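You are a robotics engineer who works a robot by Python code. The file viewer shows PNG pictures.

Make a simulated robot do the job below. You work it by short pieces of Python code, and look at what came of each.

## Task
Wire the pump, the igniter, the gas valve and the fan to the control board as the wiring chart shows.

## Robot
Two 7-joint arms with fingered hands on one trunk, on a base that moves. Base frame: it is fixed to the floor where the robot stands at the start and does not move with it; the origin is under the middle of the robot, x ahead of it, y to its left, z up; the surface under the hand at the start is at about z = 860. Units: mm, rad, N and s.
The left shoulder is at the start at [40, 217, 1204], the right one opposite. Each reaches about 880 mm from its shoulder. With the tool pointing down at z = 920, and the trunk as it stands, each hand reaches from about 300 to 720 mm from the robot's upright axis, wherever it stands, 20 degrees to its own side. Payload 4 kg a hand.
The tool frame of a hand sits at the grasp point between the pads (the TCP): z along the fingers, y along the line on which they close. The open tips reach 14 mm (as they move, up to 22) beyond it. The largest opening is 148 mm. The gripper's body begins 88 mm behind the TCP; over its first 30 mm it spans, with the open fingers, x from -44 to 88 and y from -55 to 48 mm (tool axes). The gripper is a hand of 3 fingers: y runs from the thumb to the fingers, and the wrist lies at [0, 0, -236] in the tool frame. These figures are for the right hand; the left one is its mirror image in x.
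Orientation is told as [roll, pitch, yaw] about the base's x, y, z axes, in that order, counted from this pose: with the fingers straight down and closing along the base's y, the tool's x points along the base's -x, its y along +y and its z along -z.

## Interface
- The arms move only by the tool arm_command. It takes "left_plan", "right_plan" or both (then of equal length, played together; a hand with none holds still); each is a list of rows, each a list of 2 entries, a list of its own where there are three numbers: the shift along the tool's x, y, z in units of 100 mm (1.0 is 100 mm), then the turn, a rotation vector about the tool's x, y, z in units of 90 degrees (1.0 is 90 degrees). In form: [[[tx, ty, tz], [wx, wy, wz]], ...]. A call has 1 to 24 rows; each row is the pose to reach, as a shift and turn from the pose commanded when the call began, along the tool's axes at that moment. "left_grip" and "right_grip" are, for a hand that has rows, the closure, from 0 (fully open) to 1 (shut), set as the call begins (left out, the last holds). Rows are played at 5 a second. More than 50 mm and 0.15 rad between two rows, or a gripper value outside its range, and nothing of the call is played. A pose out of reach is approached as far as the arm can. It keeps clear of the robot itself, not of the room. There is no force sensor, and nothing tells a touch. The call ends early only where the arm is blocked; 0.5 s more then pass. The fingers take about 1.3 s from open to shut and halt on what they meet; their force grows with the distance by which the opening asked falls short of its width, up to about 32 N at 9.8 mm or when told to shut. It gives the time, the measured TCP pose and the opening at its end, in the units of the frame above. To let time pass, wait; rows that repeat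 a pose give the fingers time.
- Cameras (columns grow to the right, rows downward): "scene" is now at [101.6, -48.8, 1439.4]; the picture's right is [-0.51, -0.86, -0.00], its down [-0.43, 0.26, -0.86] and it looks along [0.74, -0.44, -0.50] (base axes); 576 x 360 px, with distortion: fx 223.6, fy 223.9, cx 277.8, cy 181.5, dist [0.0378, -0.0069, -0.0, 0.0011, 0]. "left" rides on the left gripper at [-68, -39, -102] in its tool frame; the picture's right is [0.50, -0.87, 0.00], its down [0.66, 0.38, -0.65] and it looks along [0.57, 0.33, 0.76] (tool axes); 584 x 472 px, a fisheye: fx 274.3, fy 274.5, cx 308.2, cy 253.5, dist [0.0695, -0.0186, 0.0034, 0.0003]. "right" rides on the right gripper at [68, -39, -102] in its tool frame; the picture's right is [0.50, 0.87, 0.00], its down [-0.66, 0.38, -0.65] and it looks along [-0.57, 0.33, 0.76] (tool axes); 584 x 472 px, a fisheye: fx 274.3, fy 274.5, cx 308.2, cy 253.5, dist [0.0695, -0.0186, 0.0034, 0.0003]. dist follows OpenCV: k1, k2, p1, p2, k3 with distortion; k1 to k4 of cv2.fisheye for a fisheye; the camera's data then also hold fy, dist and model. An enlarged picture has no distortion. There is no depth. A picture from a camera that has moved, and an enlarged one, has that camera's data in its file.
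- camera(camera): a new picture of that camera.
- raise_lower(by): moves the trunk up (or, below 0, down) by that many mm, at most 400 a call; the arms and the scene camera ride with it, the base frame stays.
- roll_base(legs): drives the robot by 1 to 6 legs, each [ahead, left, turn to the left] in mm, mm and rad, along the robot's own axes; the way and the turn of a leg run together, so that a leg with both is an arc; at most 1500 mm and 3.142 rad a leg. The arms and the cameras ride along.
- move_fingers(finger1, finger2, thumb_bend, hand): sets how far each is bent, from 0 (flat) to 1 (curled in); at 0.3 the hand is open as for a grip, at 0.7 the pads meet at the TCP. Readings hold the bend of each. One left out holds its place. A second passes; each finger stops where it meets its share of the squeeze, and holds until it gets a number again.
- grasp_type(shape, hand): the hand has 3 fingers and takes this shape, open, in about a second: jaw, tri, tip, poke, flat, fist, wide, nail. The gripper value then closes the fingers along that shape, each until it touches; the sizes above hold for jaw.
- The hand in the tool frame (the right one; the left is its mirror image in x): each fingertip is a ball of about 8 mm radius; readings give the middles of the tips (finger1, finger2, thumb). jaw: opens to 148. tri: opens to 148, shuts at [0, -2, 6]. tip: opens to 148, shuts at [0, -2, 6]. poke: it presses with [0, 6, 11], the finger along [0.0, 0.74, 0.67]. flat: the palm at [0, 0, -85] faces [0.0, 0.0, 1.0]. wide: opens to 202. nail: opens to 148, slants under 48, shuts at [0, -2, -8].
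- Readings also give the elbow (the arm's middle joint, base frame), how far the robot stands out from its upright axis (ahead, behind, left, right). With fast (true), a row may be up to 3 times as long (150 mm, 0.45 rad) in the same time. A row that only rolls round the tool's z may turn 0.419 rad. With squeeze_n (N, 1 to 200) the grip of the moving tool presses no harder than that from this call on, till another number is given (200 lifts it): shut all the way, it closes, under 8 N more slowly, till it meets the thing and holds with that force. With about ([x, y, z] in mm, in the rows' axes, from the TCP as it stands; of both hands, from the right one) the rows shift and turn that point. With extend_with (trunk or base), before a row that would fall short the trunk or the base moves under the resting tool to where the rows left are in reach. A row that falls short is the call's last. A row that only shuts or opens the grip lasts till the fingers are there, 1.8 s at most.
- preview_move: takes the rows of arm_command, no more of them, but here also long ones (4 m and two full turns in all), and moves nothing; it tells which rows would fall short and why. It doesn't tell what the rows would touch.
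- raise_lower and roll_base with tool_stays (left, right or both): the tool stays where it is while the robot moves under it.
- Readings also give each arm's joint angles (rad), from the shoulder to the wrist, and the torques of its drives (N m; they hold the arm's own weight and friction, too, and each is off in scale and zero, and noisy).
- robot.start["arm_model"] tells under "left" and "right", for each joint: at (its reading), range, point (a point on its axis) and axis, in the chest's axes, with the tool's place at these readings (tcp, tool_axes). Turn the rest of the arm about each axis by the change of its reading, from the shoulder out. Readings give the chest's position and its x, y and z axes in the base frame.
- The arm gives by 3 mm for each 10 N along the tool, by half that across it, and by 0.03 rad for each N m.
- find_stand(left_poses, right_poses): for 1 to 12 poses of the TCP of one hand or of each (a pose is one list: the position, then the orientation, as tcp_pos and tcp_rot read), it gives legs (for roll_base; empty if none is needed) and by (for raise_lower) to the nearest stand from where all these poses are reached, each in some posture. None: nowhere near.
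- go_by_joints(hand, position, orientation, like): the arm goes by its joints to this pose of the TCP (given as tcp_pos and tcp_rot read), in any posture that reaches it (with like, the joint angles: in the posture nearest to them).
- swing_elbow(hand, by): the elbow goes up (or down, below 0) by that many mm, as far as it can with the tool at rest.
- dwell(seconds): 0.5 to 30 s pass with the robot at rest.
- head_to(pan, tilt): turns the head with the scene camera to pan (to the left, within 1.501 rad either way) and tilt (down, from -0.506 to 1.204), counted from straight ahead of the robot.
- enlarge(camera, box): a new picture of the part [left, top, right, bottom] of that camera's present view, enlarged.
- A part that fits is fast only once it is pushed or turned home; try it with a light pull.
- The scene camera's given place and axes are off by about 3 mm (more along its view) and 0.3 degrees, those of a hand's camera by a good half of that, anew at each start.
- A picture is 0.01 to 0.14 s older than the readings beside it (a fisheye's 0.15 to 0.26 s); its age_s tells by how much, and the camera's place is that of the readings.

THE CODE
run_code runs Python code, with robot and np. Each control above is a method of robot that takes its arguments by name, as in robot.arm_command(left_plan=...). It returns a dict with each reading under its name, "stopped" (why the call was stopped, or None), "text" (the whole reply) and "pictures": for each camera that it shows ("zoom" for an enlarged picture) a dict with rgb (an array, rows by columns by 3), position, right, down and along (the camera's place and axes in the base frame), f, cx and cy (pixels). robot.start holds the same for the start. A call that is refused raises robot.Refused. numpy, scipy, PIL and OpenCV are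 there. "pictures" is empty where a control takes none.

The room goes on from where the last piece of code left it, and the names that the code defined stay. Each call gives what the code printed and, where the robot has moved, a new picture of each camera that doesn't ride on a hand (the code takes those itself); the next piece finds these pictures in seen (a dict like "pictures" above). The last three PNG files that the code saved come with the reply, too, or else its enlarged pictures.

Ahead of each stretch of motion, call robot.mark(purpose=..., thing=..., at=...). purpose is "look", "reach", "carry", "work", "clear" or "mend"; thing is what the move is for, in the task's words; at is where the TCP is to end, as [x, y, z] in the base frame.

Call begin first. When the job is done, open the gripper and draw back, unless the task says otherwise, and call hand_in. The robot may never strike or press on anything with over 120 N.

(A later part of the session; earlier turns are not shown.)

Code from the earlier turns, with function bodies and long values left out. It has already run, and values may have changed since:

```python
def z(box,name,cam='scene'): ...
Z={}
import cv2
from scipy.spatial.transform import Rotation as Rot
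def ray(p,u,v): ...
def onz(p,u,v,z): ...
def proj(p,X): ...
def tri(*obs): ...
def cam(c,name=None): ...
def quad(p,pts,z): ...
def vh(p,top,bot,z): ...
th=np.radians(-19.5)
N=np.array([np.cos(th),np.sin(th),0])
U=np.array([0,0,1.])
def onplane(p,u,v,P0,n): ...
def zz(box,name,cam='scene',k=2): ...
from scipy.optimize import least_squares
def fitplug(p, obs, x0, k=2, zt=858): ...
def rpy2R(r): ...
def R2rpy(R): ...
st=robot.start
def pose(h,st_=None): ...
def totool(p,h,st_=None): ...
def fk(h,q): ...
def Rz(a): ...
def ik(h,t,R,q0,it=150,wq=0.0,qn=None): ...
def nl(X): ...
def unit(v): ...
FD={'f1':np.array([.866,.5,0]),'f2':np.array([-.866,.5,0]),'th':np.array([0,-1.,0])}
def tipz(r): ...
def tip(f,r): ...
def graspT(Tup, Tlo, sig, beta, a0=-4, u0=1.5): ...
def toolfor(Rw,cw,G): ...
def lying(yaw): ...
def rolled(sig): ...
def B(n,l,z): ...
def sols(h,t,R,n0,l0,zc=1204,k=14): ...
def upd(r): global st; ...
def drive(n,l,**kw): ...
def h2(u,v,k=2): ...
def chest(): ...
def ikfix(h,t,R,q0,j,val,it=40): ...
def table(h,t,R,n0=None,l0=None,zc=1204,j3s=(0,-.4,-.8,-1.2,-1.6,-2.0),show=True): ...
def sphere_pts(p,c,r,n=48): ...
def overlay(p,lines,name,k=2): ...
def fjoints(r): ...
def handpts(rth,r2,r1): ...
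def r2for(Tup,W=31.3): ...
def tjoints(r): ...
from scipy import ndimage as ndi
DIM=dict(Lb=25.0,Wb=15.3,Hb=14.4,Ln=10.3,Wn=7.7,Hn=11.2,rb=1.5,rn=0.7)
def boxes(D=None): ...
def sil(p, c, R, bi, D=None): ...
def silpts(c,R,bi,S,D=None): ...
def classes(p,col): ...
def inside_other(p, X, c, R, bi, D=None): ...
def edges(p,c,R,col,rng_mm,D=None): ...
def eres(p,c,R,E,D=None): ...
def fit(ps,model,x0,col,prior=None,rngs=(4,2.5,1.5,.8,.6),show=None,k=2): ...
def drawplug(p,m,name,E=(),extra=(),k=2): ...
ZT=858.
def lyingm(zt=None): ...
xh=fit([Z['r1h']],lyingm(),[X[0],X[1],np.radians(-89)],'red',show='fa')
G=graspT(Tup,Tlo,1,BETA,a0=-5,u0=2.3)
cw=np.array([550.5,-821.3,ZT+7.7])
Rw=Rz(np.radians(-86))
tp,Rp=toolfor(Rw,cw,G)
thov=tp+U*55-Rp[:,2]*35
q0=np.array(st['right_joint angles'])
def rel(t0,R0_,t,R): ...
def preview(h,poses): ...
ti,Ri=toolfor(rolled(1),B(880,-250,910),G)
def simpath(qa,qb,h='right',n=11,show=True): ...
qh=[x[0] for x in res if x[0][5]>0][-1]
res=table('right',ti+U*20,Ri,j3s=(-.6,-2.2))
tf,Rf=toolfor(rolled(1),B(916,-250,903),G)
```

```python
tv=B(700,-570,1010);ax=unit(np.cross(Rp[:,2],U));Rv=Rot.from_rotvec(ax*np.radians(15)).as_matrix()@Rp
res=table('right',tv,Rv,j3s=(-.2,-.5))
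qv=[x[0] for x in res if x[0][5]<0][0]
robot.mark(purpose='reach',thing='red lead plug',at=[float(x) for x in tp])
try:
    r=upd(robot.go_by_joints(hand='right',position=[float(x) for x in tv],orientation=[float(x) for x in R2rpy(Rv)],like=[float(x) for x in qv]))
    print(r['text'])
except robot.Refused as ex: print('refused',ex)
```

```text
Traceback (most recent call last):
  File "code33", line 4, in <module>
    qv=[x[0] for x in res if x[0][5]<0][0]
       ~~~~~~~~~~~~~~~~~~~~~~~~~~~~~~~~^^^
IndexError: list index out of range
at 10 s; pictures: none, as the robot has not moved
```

```python
for n_,l_,z_,a_ in[(700,-570,1010,15),(740,-620,1000,15),(760,-600,990,10),(740,-650,1020,20),(770,-620,1010,15)]:
    tv=B(n_,l_,z_);Rv=Rot.from_rotvec(ax*np.radians(a_)).as_matrix()@Rp
    print(n_,l_,z_,a_,Rv[:,2]);res=table('right',tv,Rv,j3s=(0,-.4))
```

```text
700 -570 1010 15 [-0.35 -0.68 -0.64]
740 -620 1000 15 [-0.35 -0.68 -0.64]
    [ 0.91  0.13  0.    1.32  0.29 -2.78  2.34] margin 0.08 elbow [ 527. -429. 1005.]
    [0.91 0.13 0.   1.32 0.99 2.78 3.03] margin -0.03 elbow [ 527. -429. 1005.]
760 -600 990 10 [-0.33 -0.63 -0.71]
    [ 0.96  0.11  0.    1.21  0.4  -2.81  2.44] margin 0.05 elbow [ 538. -422. 1022.]
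    [0.96 0.11 0.   1.21 1.05 2.81 3.09] margin -0.09 elbow [ 538. -422. 1022.]
740 -650 1020 20 [-0.38 -0.73 -0.57]
    [ 0.92  0.16  0.    1.29  0.1  -2.62  2.16] margin 0.24 elbow [ 528. -442. 1010.]
    [0.92 0.16 0.   1.29 1.08 2.62 3.13] margin -0.13 elbow [ 528. -442. 1010.]
770 -620 1010 15 [-0.35 -0.68 -0.64]
    [ 1.01  0.12  0.    1.13  0.17 -2.62  2.26] margin 0.24 elbow [ 546. -425. 1036.]
    [ 1.01  0.12  0.    1.13  1.15  2.62 -3.04] margin -0.04 elbow [ 546. -425. 1036.]
at 10 s; pictures: none, as the robot has not moved
```

```python
tv=B(750,-650,1010);Rv=Rot.from_rotvec(ax*np.radians(20)).as_matrix()@Rp
res=table('right',tv,Rv,j3s=(-.15,))
qv=[x[0] for x in res if x[0][5]<0][0]
robot.mark(purpose='reach',thing='red lead plug',at=[float(x) for x in tp])
try:
    r=upd(robot.go_by_joints(hand='right',position=[float(x) for x in tv],orientation=[float(x) for x in R2rpy(Rv)],like=[float(x) for x in qv]))
    print(r['text'])
except robot.Refused as ex: print('refused',ex)
```

```text
[ 0.94  0.24 -0.15  1.23  0.42 -2.78  2.42] margin 0.08 elbow [ 527. -466. 1019.]
    [ 0.94  0.24 -0.15  1.23  1.12  2.78  3.13] margin -0.12 elbow [ 527. -466. 1019.]
time_s: 18.6
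left_tcp_pos: [395.0, -362.2, 1431.4]
left_tcp_rot: [0.002, 0.002, -0.336]
left_opening: 147.9
left_shape: jaw
left_bend: [0.3, 0.3, 0.3]
left_fingertips: [[-70.6, 41.9, 6.1], [71.8, 41.1, 5.6], [0.3, -82.1, 6.1]]
left_joint angles: [2.698, -0.028, -1.728, 0.997, -1.59, 2.653, -1.492]
left_joint torques: [8.97, 5.8, 2.66, -4.04, 0.01, -0.03, 0.09]
left_elbow: [367.3, -118.0, 1531.5]
right_tcp_pos: [489.2, -862.8, 1008.8]
right_tcp_rot: [0.961, 0.024, 2.645]
right_opening: 21.9
right_shape: fingers
right_bend: [0.56, 0.54, 0.7]
right_fingertips: [[29.0, 16.9, 6.1], [-32.7, 18.9, 6.4], [-0.3, -6.0, 4.5]]
right_joint angles: [0.927, 0.208, -0.084, 1.264, 0.284, -2.719, 2.318]
right_joint torques: [18.38, 1.9, 1.36, 4.69, -0.56, -0.35, 0.04]
right_elbow: [345.2, -605.9, 1015.4]
trunk travel left (down, up): [-375.0, 131.0]
robot x, y, heading: [118.0, -217.5, -0.333]
stands out: [678.0, 276.0, 276.0, 516.0]
chest position: [120.5, -221.6, 1202.4]
chest axes: [[0.9438, -0.3306, -0.0042], [0.3306, 0.9438, 0.0012], [0.0036, -0.0026, 1.0]]
head pan, tilt: [-0.152, 0.721]
at 19 s; pictures: scene
```

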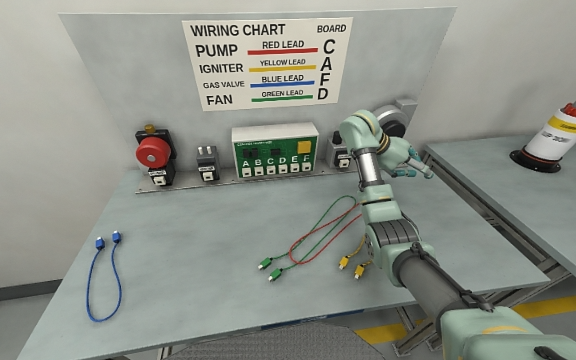

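```python
def fs(h='right'): print('t',st['time_s'],'bend',st[h+'_bend'],'tips',st[h+'_fingertips'],'open',st[h+'_opening'])
r=upd(robot.move_fingers(thumb_bend=0.755,hand='right'));fs()
r=upd(robot.dwell(seconds=1.5));fs()
R3=cam('right')
```

```text
t 19.9 bend [0.56, 0.54, 0.78] tips [[29.0, 16.9, 6.1], [-32.7, 18.9, 6.4], [-0.5, 4.0, -2.9]] open 18.0
t 21.4 bend [0.56, 0.54, 0.78] tips [[29.0, 16.9, 6.1], [-32.7, 18.9, 6.4], [0.9, 5.7, -7.1]] open 18.7
at 21 s; pictures: scene, right.png
```

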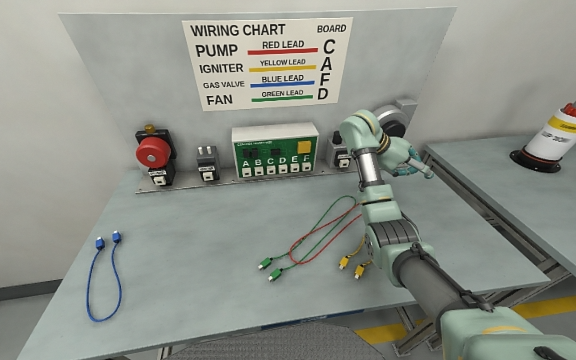

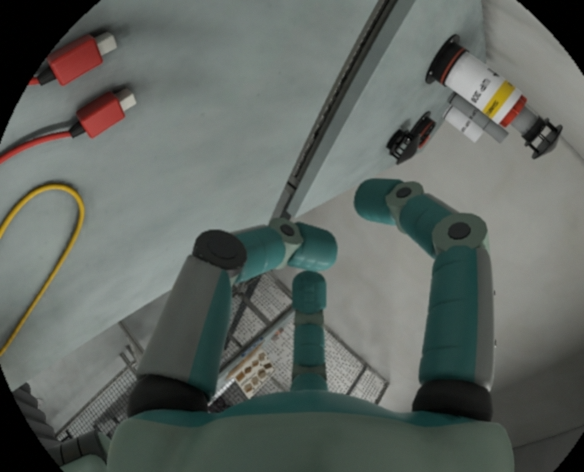

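```python
for d_ in(.5,.5,.6,.7,1.3):
    r=upd(robot.dwell(seconds=d_));fs()
```

```text
t 21.9 bend [0.56, 0.54, 0.77] tips [[29.0, 16.9, 6.1], [-32.7, 18.9, 6.4], [-0.4, 5.0, -5.2]] open 18.2
t 22.4 bend [0.56, 0.54, 0.81] tips [[29.0, 16.9, 6.1], [-32.7, 18.9, 6.4], [0.2, 5.4, -6.4]] open 18.2
t 23.0 bend [0.56, 0.54, 0.79] tips [[29.0, 16.9, 6.1], [-32.7, 18.9, 6.4], [-0.5, 6.9, -7.0]] open 18.5
t 23.7 bend [0.56, 0.54, 0.77] tips [[29.0, 16.9, 6.1], [-32.7, 18.9, 6.4], [-0.2, 5.3, -5.6]] open 18.4
t 25.0 bend [0.56, 0.54, 0.78] tips [[29.0, 16.9, 6.1], [-32.7, 18.9, 6.4], [-0.2, 5.3, -8.1]] open 18.9
at 25 s; pictures: scene
```

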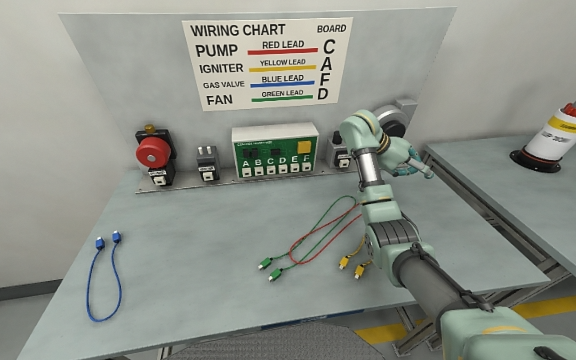

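```python
def tjoints(r): return [(35,-97),(np.interp(r,[4.7,23.7],[38,48.8]),-42.5),(np.interp(r,[4.7,23.7],[17.5,37]),-18),(r,np.interp(r,[4.7,8],[4,6]))]
def handpts(rth,r2,r1):
    out={}
    for f,J in(('th',tjoints(rth)),('f2',fjoints(r2)),('f1',fjoints(r1))):
        d=FD[f]
        for nm,(r,z_),rad in zip(('base','pip','dip','tip'),J,(13,10.5,9.5,8)): out[f+nm]=(d*r+[0,0,z_],rad)
    for a_ in np.arange(0,360,30):
        x,y=np.cos(np.radians(a_)),np.sin(np.radians(a_));out['body%d'%a_]=(np.array([np.clip(x*52,-44,88),np.clip(y*55,-55,48),-88]),0)
    out['cam']=(np.array([68,-39,-102.]),24)
    return out
def grasp2(Tup,Tlo,beta,a0=-4.5,u0=1.5,da=0,du=0):
    # contact of the upper finger lies da,du (plug axes) from that of the lower one
    R,c=graspT(Tup,Tlo,1,beta,a0,u0);L=np.linalg.norm(Tup-Tlo);v=np.array([da,np.sqrt(L*L-da*da-du*du),du])/L
    Q=Rot.align_vectors([[0,1,0]],[v])[0].as_matrix();R=R@Q
    return R,(Tup+Tlo)/2-R@np.array([a0,0,u0])
Tup=np.array([0,-5.6,4.5]);r2=r2for(Tup,31.8);Tlo=FD['f2']*r2+[0,0,6];print(r2)
for beta in(40,47,54):
  for da,du in((0,0),(-2.5,2),(-4,3)):
    for r1 in(20,28):
        Gx=grasp2(Tup,Tlo,np.radians(beta),a0=-4.5,u0=1+du/2,da=da,du=du);H=handpts(5.6,r2,r1)
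        P={k:(Gx[0].T@(v[0]-Gx[1]),v[1]) for k,v in H.items()}
        pk=min((c[2]+7.7-r,k) for k,(c,r) in P.items() if k not in('thtip','f2tip'))
        it=min((c[1]+45-r,k) for k,(c,r) in P.items());fw=min((26.5-c[0]-r,k) for k,(c,r) in P.items())
        hs=min((np.hypot(max(12.5-c[0],0),max(abs(c[1])-13,0))-r,k) for k,(c,r) in P.items())
        print('beta',beta,da,du,'r1',r1,'| pick %.1f %s | ins table %.1f %s | face %.1f %s | housings %.1f %s'%(*pk,*it,*fw,*hs))
# height of sockets over the bench from two head views: housing centre against the plate's front foot
p=Z['brd1'];Hc=onplane(p,*h2(491,410),N*928,N);print('C',nl(Hc))
for nn in(928,932,936,940): print(nn,'plate foot z',onplane(p,*h2(560,521),N*nn,N)[2])
for nm,uv,uv0 in[('plate screw L',('pi1',3,583),('pi',48,302)),('plate screw R',('gf1',1133,473),('gf',494,239))]:
    X,e_=tri((Z[uv[0]],*h2(*uv[1:])),(Z[uv0[0]],*uv0[1:]));print(nm,nl(X),e_)
```

```text
28.592769422979856
beta 40 0 0 r1 20 | pick 9.7 thdip | ins table -1.6 f2pip | face 4.3 f1tip | housings -1.4 f1tip
beta 40 0 0 r1 28 | pick 9.7 thdip | ins table -1.6 f2pip | face -1.5 f1tip | housings 1.4 f1tip
beta 40 -2.5 2 r1 20 | pick 12.2 thdip | ins table -6.6 f2pip | face 5.9 f1tip | housings -0.9 f1tip
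beta 40 -2.5 2 r1 28 | pick 12.2 thdip | ins table -6.6 f2pip | face 0.3 f1tip | housings 2.1 f1tip
beta 40 -4 3 r1 20 | pick 13.0 f2dip | ins table -9.2 f2pip | face 6.8 f1tip | housings -0.6 f1tip
beta 40 -4 3 r1 28 | pick 13.0 f2dip | ins table -9.2 f2pip | face 1.4 f1tip | housings 2.5 f1tip
beta 47 0 0 r1 20 | pick 7.0 thdip | ins table -1.6 f2pip | face 6.1 f1tip | housings -1.4 f1tip
beta 47 0 0 r1 28 | pick 7.0 thdip | ins table -1.6 f2pip | face 0.9 f1tip | housings 1.4 f1tip
beta 47 -2.5 2 r1 20 | pick 9.5 thdip | ins table -6.7 f2pip | face 7.6 f1tip | housings -1.0 f1tip
beta 47 -2.5 2 r1 28 | pick 9.5 thdip | ins table -6.7 f2pip | face 2.7 f1tip | housings 1.7 f1tip
beta 47 -4 3 r1 20 | pick 10.6 thdip | ins table -9.3 f2pip | face 8.6 f1tip | housings -0.6 f1tip
beta 47 -4 3 r1 28 | pick 10.6 thdip | ins table -9.3 f2pip | face 3.8 f1tip | housings 2.0 f1tip
beta 54 0 0 r1 20 | pick 4.1 thdip | ins table -1.6 f2pip | face 8.1 f1tip | housings -1.1 f1tip
beta 54 0 0 r1 28 | pick 4.1 thdip | ins table -1.6 f2pip | face 3.6 f1tip | housings 1.4 f1tip
beta 54 -2.5 2 r1 20 | pick 6.6 thdip | ins table -6.6 f2pip | face 9.7 f1tip | housings -0.5 f1tip
beta 54 -2.5 2 r1 28 | pick 6.6 thdip | ins table -6.6 f2pip | face 5.4 f1tip | housings 1.4 f1tip
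beta 54 -4 3 r1 20 | pick 7.8 thdip | ins table -9.3 f2pip | face 10.6 f1tip | housings -0.0 f1tip
beta 54 -4 3 r1 28 | pick 7.8 thdip | ins table -9.3 f2pip | face 6.5 f1tip | housings 1.4 f1tip
C [ 928.   -251.12  903.12]
928 plate foot z 862.2103820208173
932 plate foot z 858.7033319733212
936 plate foot z 855.1962819258249
940 plate foot z 851.689231878329
plate screw L [942.02 218.48 865.13] [0.7, 0.7]
plate screw R [ 956.38 -804.58  854.97] [0.2, 0.2]
at 25 s; pictures: none, as the robot has not moved
```

```python
def clear(Gx,H,hsock=45):
    P={k:(Gx[0].T@(v[0]-Gx[1]),v[1]) for k,v in H.items()}
    pk=min((c[2]+7.7-r,k) for k,(c,r) in P.items() if k not in('thtip','f2tip'))
    it=min((c[1]+hsock-r,k) for k,(c,r) in P.items());fw=min((26.5-c[0]-r,k) for k,(c,r) in P.items())
    hs=min((np.hypot(max(12.5-c[0],0),max(abs(c[1])-13,0))-r,k) for k,(c,r) in P.items())
    c=P['f1tip'][0];pl=np.linalg.norm(np.maximum(np.abs(c)-[12.5,7.9,7.7],0))-8
    return 'pick %.1f %s | ins table %.1f %s | face %.1f %s | housings %.1f %s | f1-plug %.1f'%(*pk,*it,*fw,*hs,pl),c
for beta in(48,54,58):
  for da,du in((3,0),(4.5,0)):
    for r1 in(13,26,32):
        Gx=grasp2(Tup,Tlo,np.radians(beta),a0=-6,u0=1.5,da=da,du=du)
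        print('beta',beta,da,du,'r1',r1,*clear(Gx,handpts(5.6,r2,r1)))
```

```text
beta 48 3 0 r1 13 pick 7.1 thdip | ins table 2.5 f2pip | face 10.8 f1tip | housings -2.5 f1tip | f1-plug 1.4 [ 7.74 15.8  12.71]
beta 48 3 0 r1 26 pick 7.1 thdip | ins table 2.5 f2pip | face 2.1 f1tip | housings -1.3 f1tip | f1-plug 10.6 [16.42 19.7  21.57]
beta 48 3 0 r1 32 pick 7.1 thdip | ins table 2.5 f2pip | face -1.9 f1tip | housings 0.5 f1tip | f1-plug 15.9 [20.42 21.5  25.65]
beta 48 4.5 0 r1 13 pick 7.1 thdip | ins table 4.6 f2pip | face 10.0 f1tip | housings -3.4 f1tip | f1-plug 0.8 [ 8.47 15.13 12.71]
beta 48 4.5 0 r1 26 pick 7.1 thdip | ins table 4.6 f2pip | face 1.2 f1tip | housings -2.4 f1tip | f1-plug 10.2 [17.33 18.61 21.57]
beta 48 4.5 0 r1 32 pick 7.1 thdip | ins table 4.6 f2pip | face -2.9 f1tip | housings -0.8 f1tip | f1-plug 15.5 [21.41 20.22 25.65]
beta 54 3 0 r1 13 pick 4.6 thdip | ins table 2.8 f2pip | face 12.0 f1tip | housings -1.3 f1tip | f1-plug 2.1 [ 6.5  15.92 13.92]
beta 54 3 0 r1 26 pick 4.6 thdip | ins table 2.8 f2pip | face 4.3 f1tip | housings -1.1 f1tip | f1-plug 12.0 [14.22 19.91 23.6 ]
beta 54 3 0 r1 32 pick 4.6 thdip | ins table 2.8 f2pip | face 0.7 f1tip | housings 0.7 f1tip | f1-plug 17.2 [17.78 21.75 28.06]
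beta 54 4.5 0 r1 13 pick 4.6 thdip | ins table 5.1 f2pip | face 11.3 f1tip | housings -2.3 f1tip | f1-plug 1.7 [ 7.25 15.3  13.92]
beta 54 4.5 0 r1 26 pick 4.6 thdip | ins table 5.1 f2pip | face 3.4 f1tip | housings -2.1 f1tip | f1-plug 11.5 [15.14 18.92 23.6 ]
beta 54 4.5 0 r1 32 pick 4.6 thdip | ins table 5.1 f2pip | face -0.3 f1tip | housings -0.4 f1tip | f1-plug 16.8 [18.78 20.59 28.06]
beta 58 3 0 r1 13 pick 1.3 thpip | ins table 3.0 f2pip | face 12.9 f1tip | housings -0.5 f1tip | f1-plug 2.7 [ 5.61 16.   14.66]
beta 58 3 0 r1 26 pick 1.3 thpip | ins table 3.0 f2pip | face 5.9 f1tip | housings -0.9 f1tip | f1-plug 13.0 [12.64 20.06 24.81]
beta 58 3 0 r1 32 pick 1.3 thpip | ins table 3.0 f2pip | face 2.6 f1tip | housings 0.9 f1tip | f1-plug 18.1 [15.88 21.93 29.5 ]
beta 58 4.5 0 r1 13 pick 1.3 thpip | ins table 5.3 f2pip | face 12.1 f1tip | housings -1.4 f1tip | f1-plug 2.3 [ 6.36 15.43 14.66]
beta 58 4.5 0 r1 26 pick 1.3 thpip | ins table 5.3 f2pip | face 4.9 f1tip | housings -1.9 f1tip | f1-plug 12.5 [13.57 19.15 24.81]
beta 58 4.5 0 r1 32 pick 1.3 thpip | ins table 5.3 f2pip | face 1.6 f1tip | housings -0.1 f1tip | f1-plug 17.7 [16.9  20.86 29.5 ]
at 25 s; pictures: none, as the robot has not moved
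```

```python
from scipy.spatial.transform import Slerp
def fl(v): return [float(x) for x in v]
def pathrows(h,way,step=30,astep=.11,ease=True):
    # way: list of (t,R); smooth polyline from the measured pose
    P=[pose(h)]+list(way);seg=[]
    for (ta,Ra),(tb,Rb) in zip(P[:-1],P[1:]):
        seg.append(max(np.linalg.norm(tb-ta)/step,np.linalg.norm(Rot.from_matrix(Ra.T@Rb).as_rotvec())/astep,1e-3))
    cum=np.r_[0,np.cumsum(seg)];n=max(1,int(np.ceil(cum[-1])))
    if ease and n>2:
        n+=1;w=np.ones(n);w[0]=w[-1]=.5;ss=np.cumsum(w)/w.sum()*cum[-1]
    else: ss=np.arange(1,n+1)/n*cum[-1]
    ss=np.minimum(ss,cum[-1]);sl=Slerp(cum,Rot.from_matrix([x[1] for x in P]));T=np.array([x[0] for x in P])
    return [(np.array([np.interp(s_,cum,T[:,k]) for k in range(3)]),sl(s_).as_matrix()) for s_ in ss]
def play(h,poses,hold=0,**kw):
    t0,R0_=pose(h);poses=list(poses)+[poses[-1]]*hold
    while poses:
        ch,poses=poses[:24],poses[24:]
        r=upd(robot.arm_command(**{h+'_plan':[rel(t0,R0_,t,R) for t,R in ch]},**kw));t0,R0_=ch[-1]
        if r['stopped']:break
    t,R=pose(h);print('t',st['time_s'],'at',nl(t),'err',nl(t-ch[-1][0]),'rot err deg',np.degrees(Rot.from_matrix(R@ch[-1][1].T).as_rotvec()),'q',np.array(st[h+'_joint angles']),'elbow z',st[h+'_elbow'][2])
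    if 'short' in r['text'] or 'block' in r['text']: print(r['text'][:600])
    return r
def go(h,way,step=30,astep=.11,**kw): return play(h,pathrows(h,way,step,astep),**kw)
G=grasp2(Tup,Tlo,np.radians(55),a0=-6,u0=1.5,da=3,du=0)
tp,Rp=toolfor(Rw,cw,G);thov=tp+U*45
table('right',tp,Rp,j3s=(0,-.5));preview('right',[(thov,Rp),(tp,Rp)])
robot.mark(purpose='reach',thing='red lead plug',at=fl(tp))
upd(robot.move_fingers(thumb_bend=0.69,hand='right'));fs()
go('right',[(thov,Rp)]);fs()
R4=cam('right')
```

```text
[ 0.7   0.02  0.    1.22 -0.28 -1.9   2.39] margin 0.43 elbow [ 482. -391.  942.]
    [ 0.7   0.02  0.    1.23  1.64  1.9  -1.97] margin 0.43 elbow [ 482. -391.  942.]
    [ 0.76  0.29 -0.5   1.22  0.37 -2.24  2.87] margin 0.13 elbow [ 489. -474.  966.]
    [ 0.76  0.29 -0.5   1.23  1.91  2.24 -1.88] margin 0.62 elbow [ 489. -474.  966.]
every row is in reach
right fingertips at the last pose, as now bent (base frame): [[575.0, -838.0, 896.0], [526.0, -814.0, 867.0], [560.0, -811.0, 883.0]]
t 26.2 bend [0.56, 0.54, 0.69] tips [[29.0, 16.9, 6.1], [-32.7, 18.9, 6.4], [0.1, -9.4, 6.1]] open 24.1
t 28.4 at [ 801.8 -579.7  920.2] err [-0.47  0.06  1.75] rot err deg [0.17 0.06 0.  ] q [ 0.75  0.15 -0.2   1.33  0.07 -2.21  2.57] elbow z 958.9
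t 28.4 bend [0.56, 0.54, 0.69] tips [[29.0, 16.9, 6.1], [-32.7, 18.9, 6.4], [0.1, -9.4, 6.1]] open 24.6
at 28 s; pictures: scene, right.png
```

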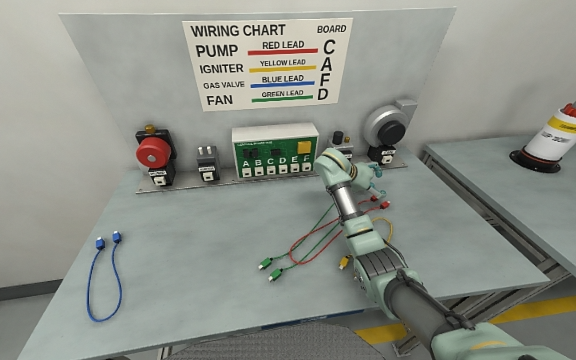

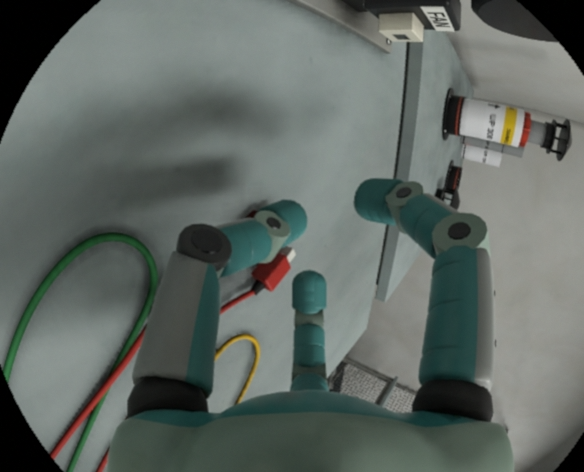

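```python
def zoomat(X,half,name,c='right',k=2,p0=None):
    p0=p0 or robot.camera(camera=c)['pictures'][c];u,v=proj(p0,X)[0]
    hw=half*1.6 if c=='scene' else half
    H_,W_=p0['rgb'].shape[:2];u=min(max(u,hw),W_-hw);v=min(max(v,half),H_-half)
    return zz([float(u-hw),float(v-half),float(u+hw),float(v+half)],name,c,k)
X=onz(Z['r1h'],*h2(560,495),873.4);x2h=fit([Z['r1h']],lyingm(),[X[0],X[1],np.radians(-86)],'red');print(x2h)
x1h=fit([Z['r1h']],lyingm(),xh,'red');print(x1h)
p=zz([232,225,312,305],'r2c','right')
X=onz(R4,272,271,866);print(X)
x2=fit([p],lyingm(),[X[0],X[1],x2h[2]],'red',show='fa');print(x2,np.degrees(x2[2]))
X=onz(R3,101,115,866);x23=fit([R3],lyingm(),[X[0],X[1],x2h[2]],'red');print('via r2',x23,np.degrees(x23[2]))
X=onz(R3,76,60,866);x13=fit([R3],lyingm(),[X[0],X[1],x2h[2]],'red',show='fb');print('via r1',x13,np.degrees(x13[2]))
obs=[(q,*proj(q,np.r_[x_[:2],ZT+7.7])[0]) for q,x_ in[(p,x2),(R3,x23),(Z['r1h'],x2h)]]
print(tri(*obs),tri(*obs[:2]),tri(obs[0],obs[2]))
```

```text
fit n [105] rms [0.17]
[ 510.86 -824.29   -1.49]
fit n [102] rms [0.16]
[ 550.76 -821.45   -1.49]
[ 499.89 -827.25  866.  ]
fit n [66] rms [0.14]
[ 500.01 -827.94   -1.51] -86.6813918067698
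fit n [108] rms [0.29]
via r2 [ 502.01 -825.97   -1.51] -86.34117428767082
fit n [107] rms [0.3]
via r1 [ 542.19 -823.13   -1.5 ] -85.87028983113544
(array([ 507.12, -823.94,  872.55]), [0.9, 1.5, 0.9]) (array([ 503.97, -825.59,  869.  ]), [0.1, 0.1]) (array([ 507.83, -823.36,  872.11]), [0.1, 0.1])
at 28 s; pictures: r2c.png, fa0.png, fb0.png
```

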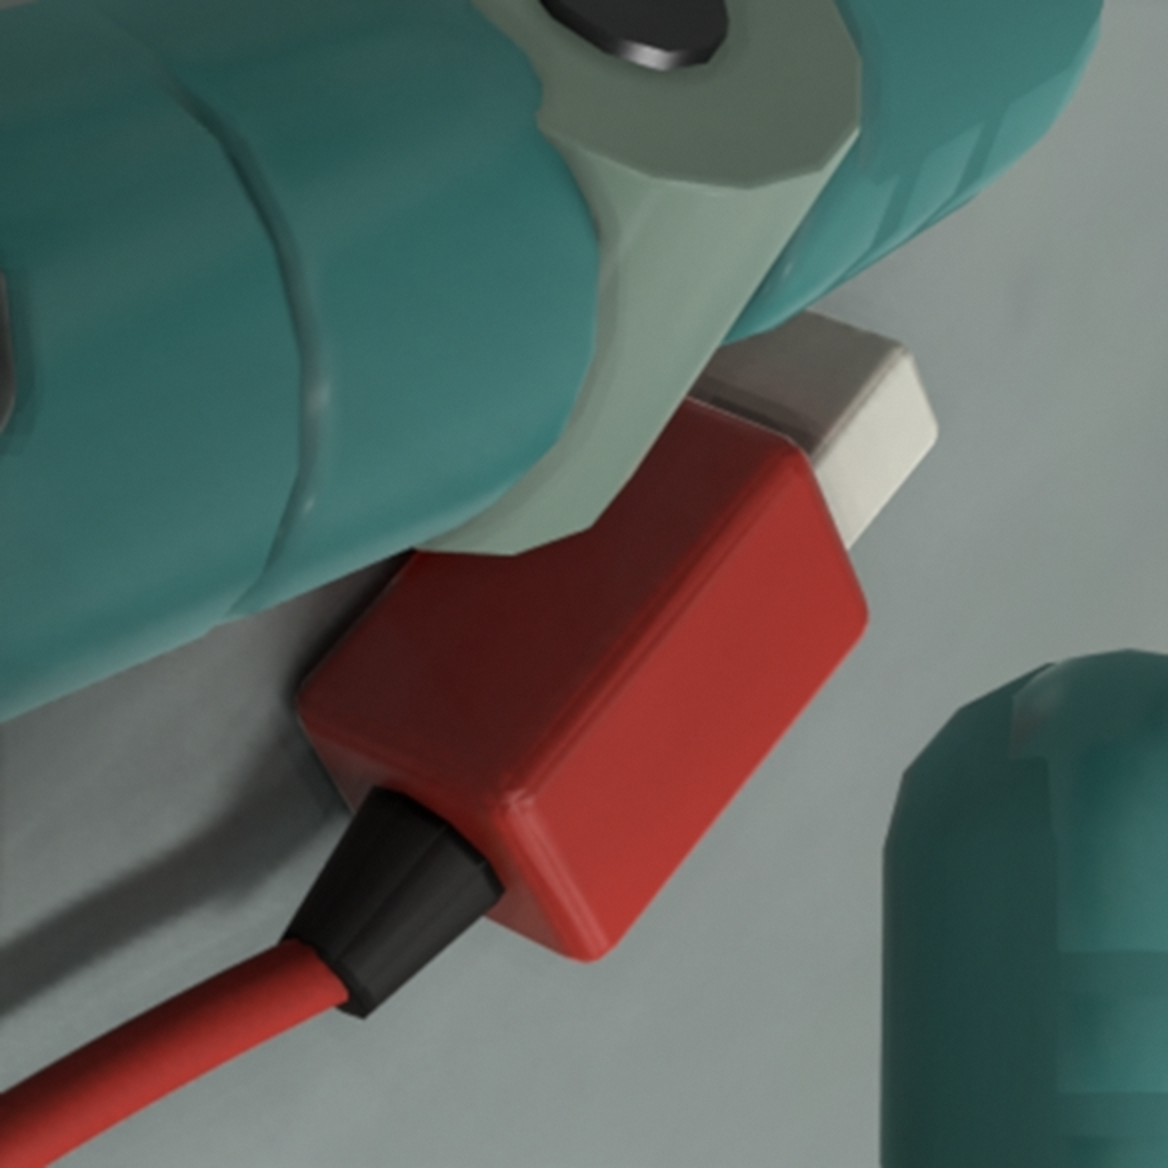

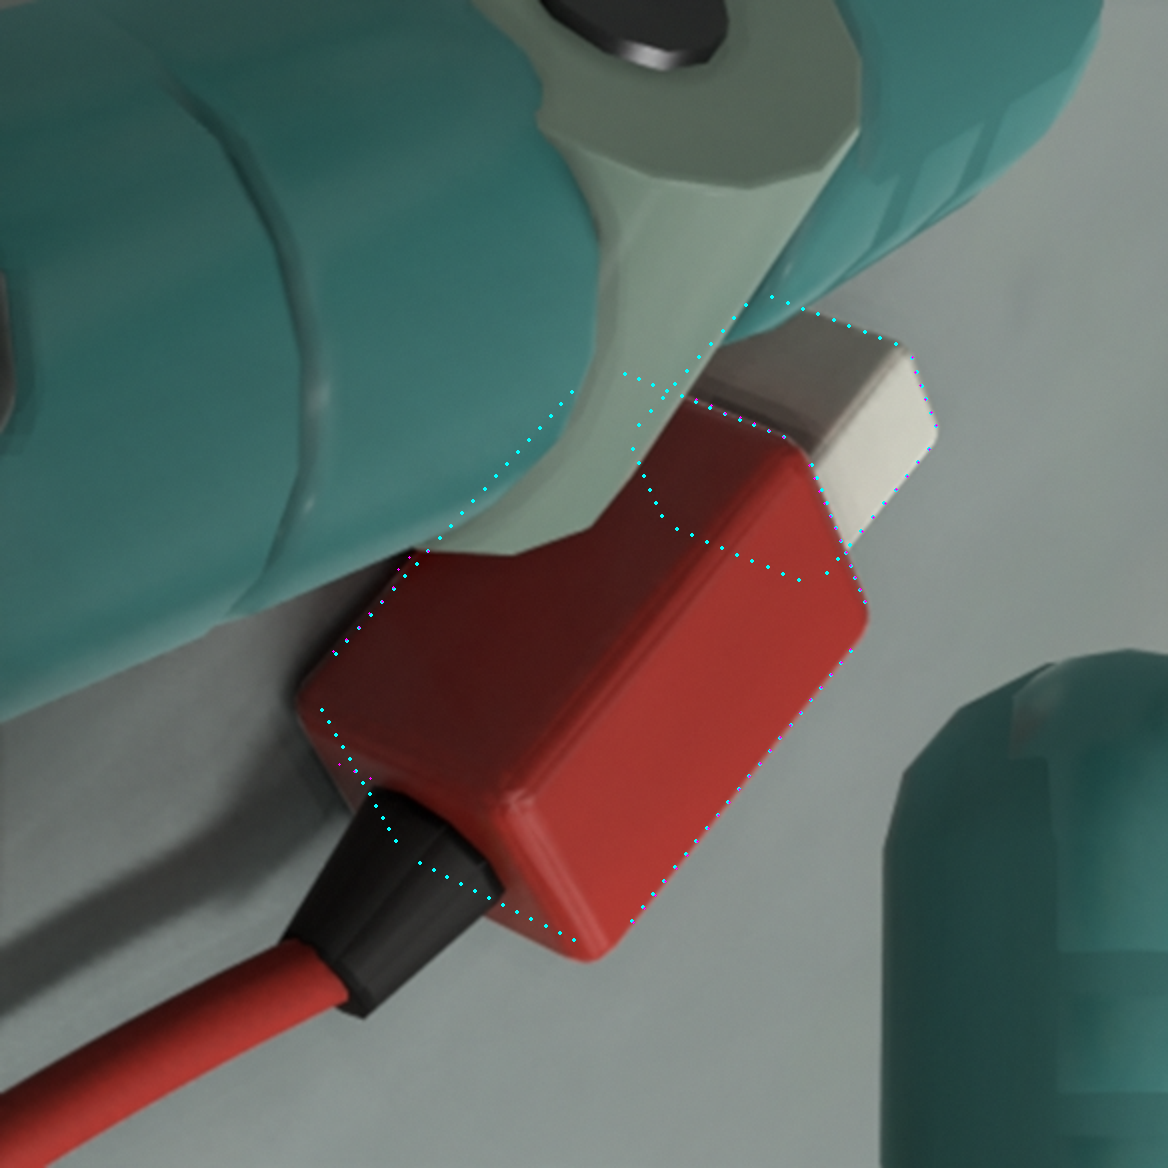

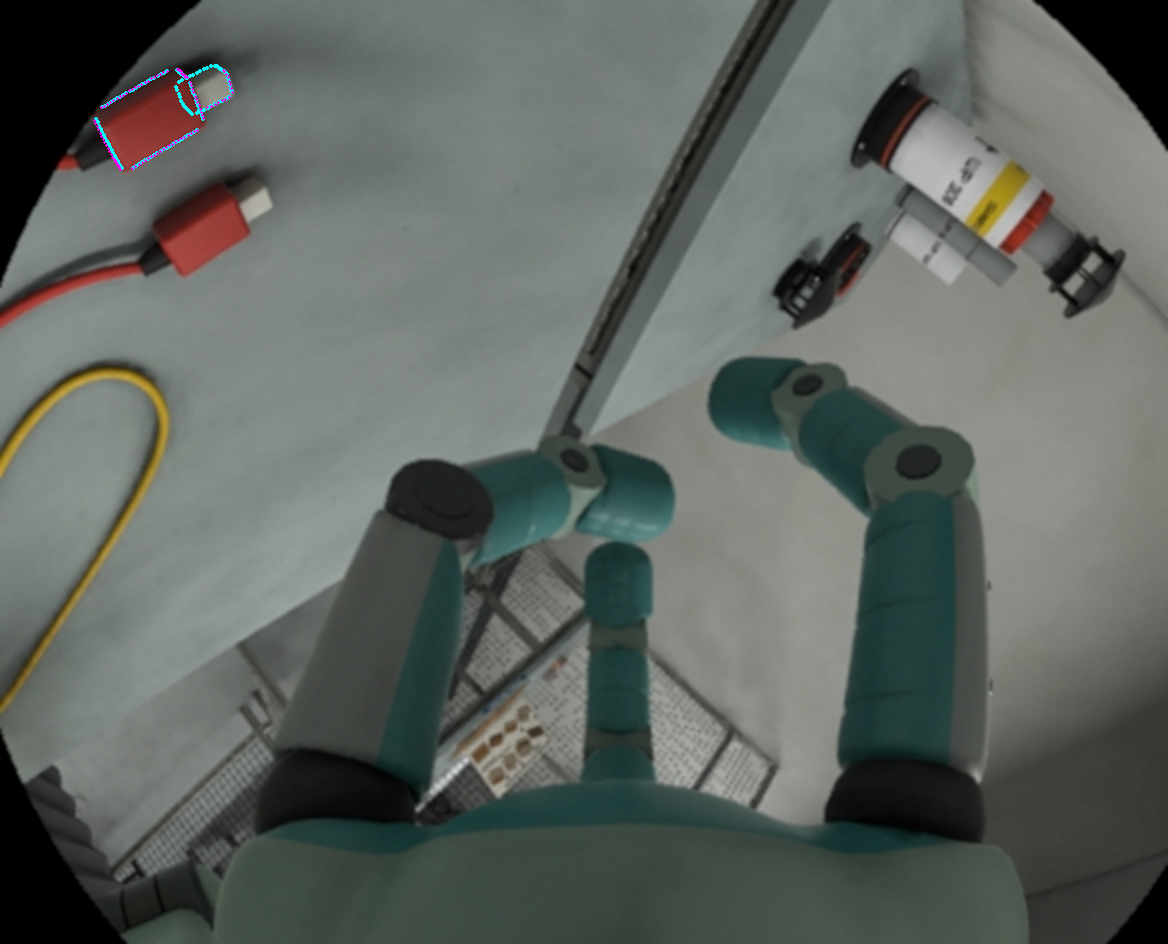

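```python
def csig(C,col):
    R_,G_,B_=C[...,0],C[...,1],C[...,2]
    return {'red':R_-(G_+B_)/2,'blue':B_-G_,'yellow':(R_+G_)/2-B_,'green':G_-np.maximum(B_,R_)}[col]
def classes(p,col):
    rgb=cv2.GaussianBlur(p['rgb'],(0,0),1.0);hsv=cv2.cvtColor(rgb,cv2.COLOR_RGB2HSV).astype(float);f=rgb.astype(float)
    sg=csig(f,col);body=(sg>{'red':13,'blue':14,'yellow':26,'green':9}[col])&(sg/(f.max(2)+5)>{'red':.2,'blue':.2,'yellow':.35,'green':.17}[col])
    teal=(np.abs(hsv[...,0]-88)<9)&(hsv[...,1]>70)&~body
    return f,body,teal
def edges(p,c,R,col,rng_mm,D=None):
    key='_d'+col
    if key not in p:p[key]=classes(p,col)
    rgb,body,teal=p[key];res=[];occ=p.get('occ')
    for bi in(0,1):
        S=sil(p,c,R,bi,D);X,Nn=silpts(c,R,bi,S,D);hid,over=inside_other(p,X,c,R,bi,D)
        uv=proj(p,X);nv=proj(p,X+Nn*.2)-uv;sc=np.linalg.norm(nv,axis=1)/.2;nv/=np.linalg.norm(nv,axis=1)[:,None]
        # true edge normal in the picture
        for k in range(len(S)):
            if hid[k]:continue
            ax_=int(np.argmin(np.abs(S[k][1])+ (np.abs(np.abs(S[k][0])-1)<1e-9)*9));tg=unit(proj(p,X[k]+R[:,ax_]*.2)[0]-uv[k]);n2=np.array([tg[1],-tg[0]]);cs=n2@nv[k];n2*=np.sign(cs);s_=sc[k]*abs(cs)
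            if bi==0 and S[k][0][0]==-1:  # the boot hides part of the rear edges
                b0=proj(p,np.array([c-R[:,0]*(DIM['Lb']/2+x) for x in np.linspace(0,12,7)]))
                if np.linalg.norm(b0-uv[k],axis=1).min()<5.2*sc[k]:continue
            w=max(rng_mm*s_,3);off=max(2.5,.45*s_);t=np.arange(-w-off,w+off+.01,.5);P=uv[k]+np.outer(t,n2)
            if P.min()<0 or P[:,0].max()>rgb.shape[1]-1 or P[:,1].max()>rgb.shape[0]-1:continue
            C=np.stack([ndi.map_coordinates(rgb[...,ch],[P[:,1],P[:,0]],order=1) for ch in range(3)],1)
            ii=(P[:,1].round().astype(int),P[:,0].round().astype(int));b=body[ii];tl=teal[ii];m=int(off*2)
            if occ is not None and occ[ii][len(t)//2]:continue
            ok=np.zeros(len(t),bool)
            if bi==0:
                g=-np.gradient(ndi.gaussian_filter1d(csig(C,col),1));ok[m:-m]=b[:-2*m]&~b[2*m:]&~tl[2*m:]
            else:
                if over[k]: g=np.gradient(ndi.gaussian_filter1d(csig(C,col),1));ok[m:-m]=~b[:-2*m]&b[2*m:]&~tl[:-2*m]
                else:
                    g=np.abs(np.gradient(ndi.gaussian_filter1d(C[:,0],1)))
                    ok[m:-m]=~b[:-2*m]&~b[2*m:]&~tl[2*m:]&~tl[:-2*m]&(np.abs(C[:-2*m,0]-C[2*m:,0])>16)&((C[:-2*m,0]-C[:-2*m,2])>1)&((C[2*m:,0]-C[2*m:,2])<(C[:-2*m,0]-C[:-2*m,2])+4)
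            if not ok.any():continue
            i=np.argmax(np.where(ok,g,-1e9))
            if not(g[i]>=g[i-1] and g[i]>=g[i+1]) or g[i]<=0: continue
            dd=(g[i-1]-g[i+1])/(2*(g[i-1]-2*g[i]+g[i+1])-1e-9)
            res.append((bi,S[k],uv[k]+n2*(t[i]+.5*dd),n2,s_))
    return res
ZT=861.5
views=[('r1h','red',(568,738),-86,2),('r1h','red',(560,495),-86,2),('r1s','red',(421,252),-86,2),('r1s','red',(712,465),-86,2),('g2','green',(397,220),103,2),('g2','green',(692,438),103,2),('y2','yellow',(350,225),116,2),('y2','yellow',(770,400),116,2),('b2','blue',(358,440),3,2),('b2','blue',(755,285),3,2),('Ry','yellow',(284,206),116,1),('Ry','yellow',(310,416),116,1),('Rg','green',(308,239),105,1),('Rg','green',(278,371),105,1)]
xs_=[]
for nm,col,uv,yw,k in views:
    X=onz(Z[nm],*h2(*uv,k),ZT+15.5);xs_.append(fit([Z[nm]],lyingm(),[X[0],X[1],np.radians(yw)],col,rngs=(2.5,1.2,.8)))
keys=['Lb','Wb','Hb','Ln','Wn','Hn']
y=np.r_[[DIM[k] for k in keys],np.ravel(xs_)]
def mk(y,i): D=dict(DIM);D.update(zip(keys,y[:6]));x=y[6+3*i:9+3*i];return np.array([x[0],x[1],ZT+D['Hb']/2]),Rz(x[2]),D
for it in range(2):
    Es=[edges(Z[v[0]],*mk(y,i)[:2],v[1],.9,mk(y,i)[2]) for i,v in enumerate(views)]
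    r_=least_squares(lambda y:np.concatenate([eres(Z[v[0]],*mk(y,i)[:2],Es[i],mk(y,i)[2]) for i,v in enumerate(views)]),y,loss='soft_l1',f_scale=.15);y=r_.x
    print(dict(zip(keys,y[:6].round(2))),np.sqrt(np.mean(r_.fun**2)))
```

```text
fit n [108] rms [0.13]
fit n [107] rms [0.11]
fit n [96] rms [0.1]
fit n [98] rms [0.12]
fit n [96] rms [0.12]
fit n [99] rms [0.11]
fit n [95] rms [0.28]
fit n [116] rms [0.11]
fit n [99] rms [0.09]
fit n [98] rms [0.19]
fit n [85] rms [0.3]
fit n [75] rms [0.11]
fit n [104] rms [0.17]
fit n [104] rms [0.23]
{'Lb': np.float64(25.27), 'Wb': np.float64(15.53), 'Hb': np.float64(15.32), 'Ln': np.float64(10.05), 'Wn': np.float64(7.74), 'Hn': np.float64(11.31)} 0.125154767057556
{'Lb': np.float64(25.26), 'Wb': np.float64(15.52), 'Hb': np.float64(15.33), 'Ln': np.float64(10.05), 'Wn': np.float64(7.75), 'Hn': np.float64(11.32)} 0.13067974295857676
at 28 s; pictures: none, as the robot has not moved
```

```python
DIM.update(Lb=25.25,Wb=15.45,Hb=15.4,Ln=10.05,Wn=7.7,Hn=11.4)
free4=lambda x:(np.array(x[:3]),Rz(x[3]))
p=Z['r2c']
x2=fit([p],free4,[504,-825.6,869,np.radians(-86.5)],'red',rngs=(2,1.2,.7,.5),show='fa');print(x2,np.degrees(x2[3]))
xa=fit([R3],free4,[504,-825.6,869,np.radians(-86.5)],'red',rngs=(2,1.2,.7));print('via r2',xa)
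xb=fit([R3],free4,[544,-823,869,np.radians(-86.5)],'red',rngs=(2,1.2,.7));print('via r1',xb)
```

```text
fit n [82] rms [0.11]
[ 504.11 -825.02  868.94   -1.5 ] -85.90158747000044
fit n [101] rms [0.1]
via r2 [ 503.16 -825.62  867.71   -1.5 ]
fit n [107] rms [0.08]
via r1 [ 543.19 -822.62  868.69   -1.49]
at 28 s; pictures: fa0.png
```

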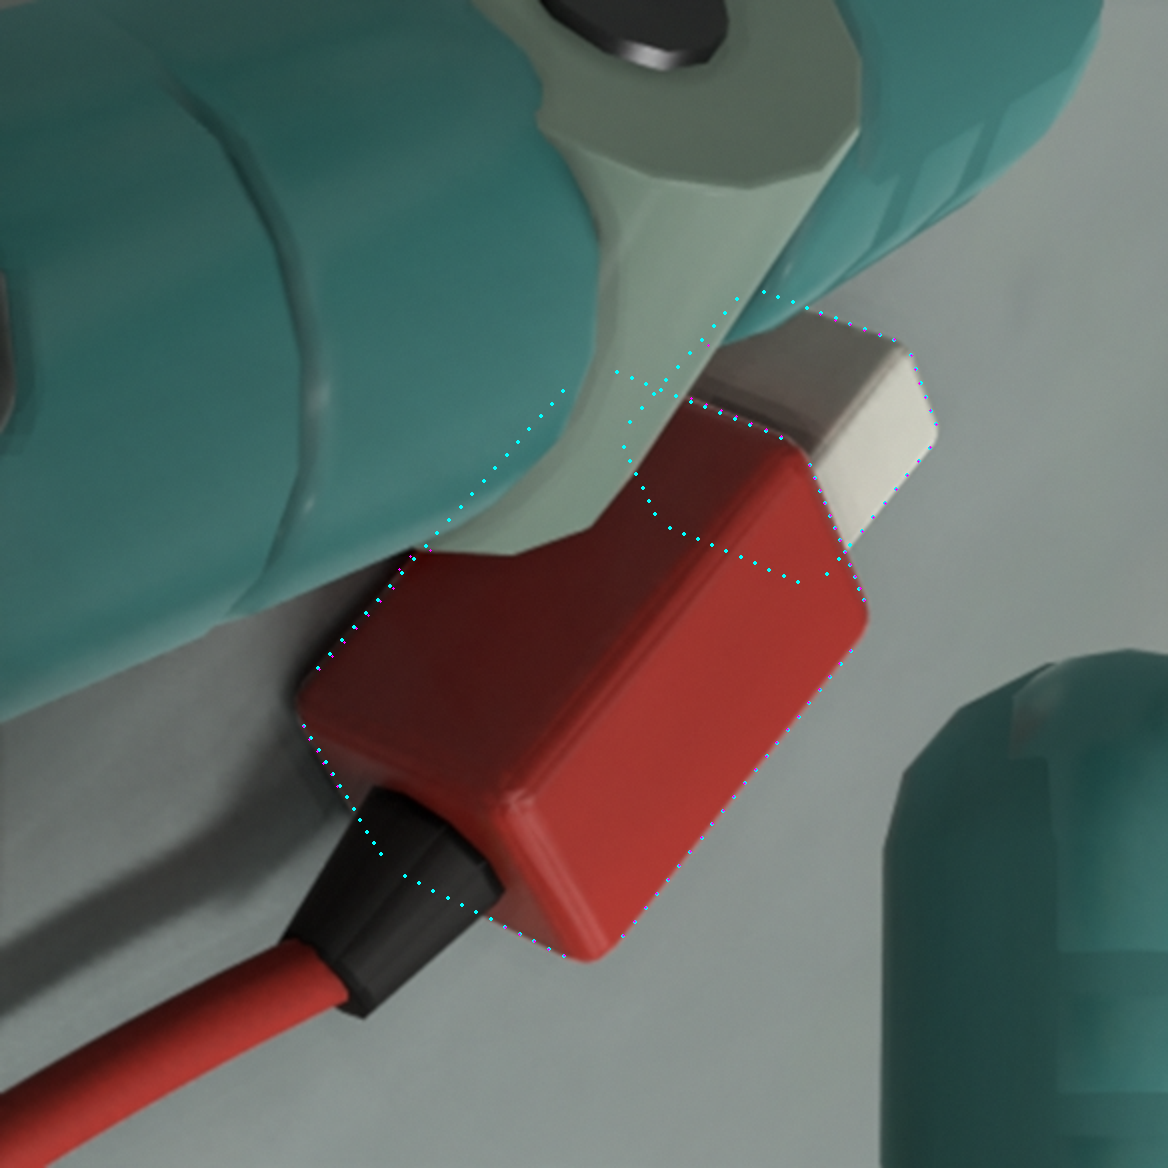

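```python
ZT=861.2
cw=np.array([544.0,-822.2,868.9]);Rw=Rz(np.radians(-85.7))
robot.mark(purpose='reach',thing='red lead plug',at=fl(tp))
upd(robot.raise_lower(by=55,tool_stays='right'));print(nl(pose('right')[0]),st['right_elbow'],st['right_joint angles'])
upd(robot.move_fingers(finger2=0.56,thumb_bend=0.71,hand='right'));fs()
Tup=np.array([0,-6.4,5.0]);r2=r2for(Tup,31.45);Tlo=FD['f2']*r2+[0,0,6];print(r2)
G=grasp2(Tup,Tlo,np.radians(55),a0=-6,u0=1.8,da=3,du=0)
tp,Rp=toolfor(Rw,cw+Rw[:,1]*2.2,G)
go('right',[(tp+U*15,Rp)],step=15);fs()
p=zoomat(cw,55,'r1c')
x1=fit([p],free4,np.r_[cw,np.radians(-85.7)],'red',rngs=(2,1.2,.7,.5),show='fa');print(x1,np.degrees(x1[3]))
```

```text
[ 803.13 -581.36  918.8 ] [306.3, -567.6, 1002.7] [0.705, 0.166, -0.255, 1.218, 0.045, -2.084, 2.635]
t 30.9 bend [0.56, 0.56, 0.7] tips [[29.0, 16.9, 6.1], [-29.9, 17.4, 5.7], [0.0, -6.0, 5.0]] open 21.9
27.74214542613077
t 32.3 at [ 796.02 -580.16  892.9 ] err [-1.55  1.89  0.25] rot err deg [ 0.01 -0.05  0.4 ] q [ 0.65  0.18 -0.27  1.22  0.02 -2.01  2.66] elbow z 990.7
t 32.3 bend [0.56, 0.56, 0.7] tips [[29.0, 16.9, 6.1], [-29.9, 17.4, 5.7], [0.0, -6.0, 5.0]] open 21.9
fit n [19] rms [0.03]
[ 543.44 -821.71  866.06   -1.5 ] -85.79884723149563
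at 32 s; pictures: scene, r1c.png, fa0.png
```

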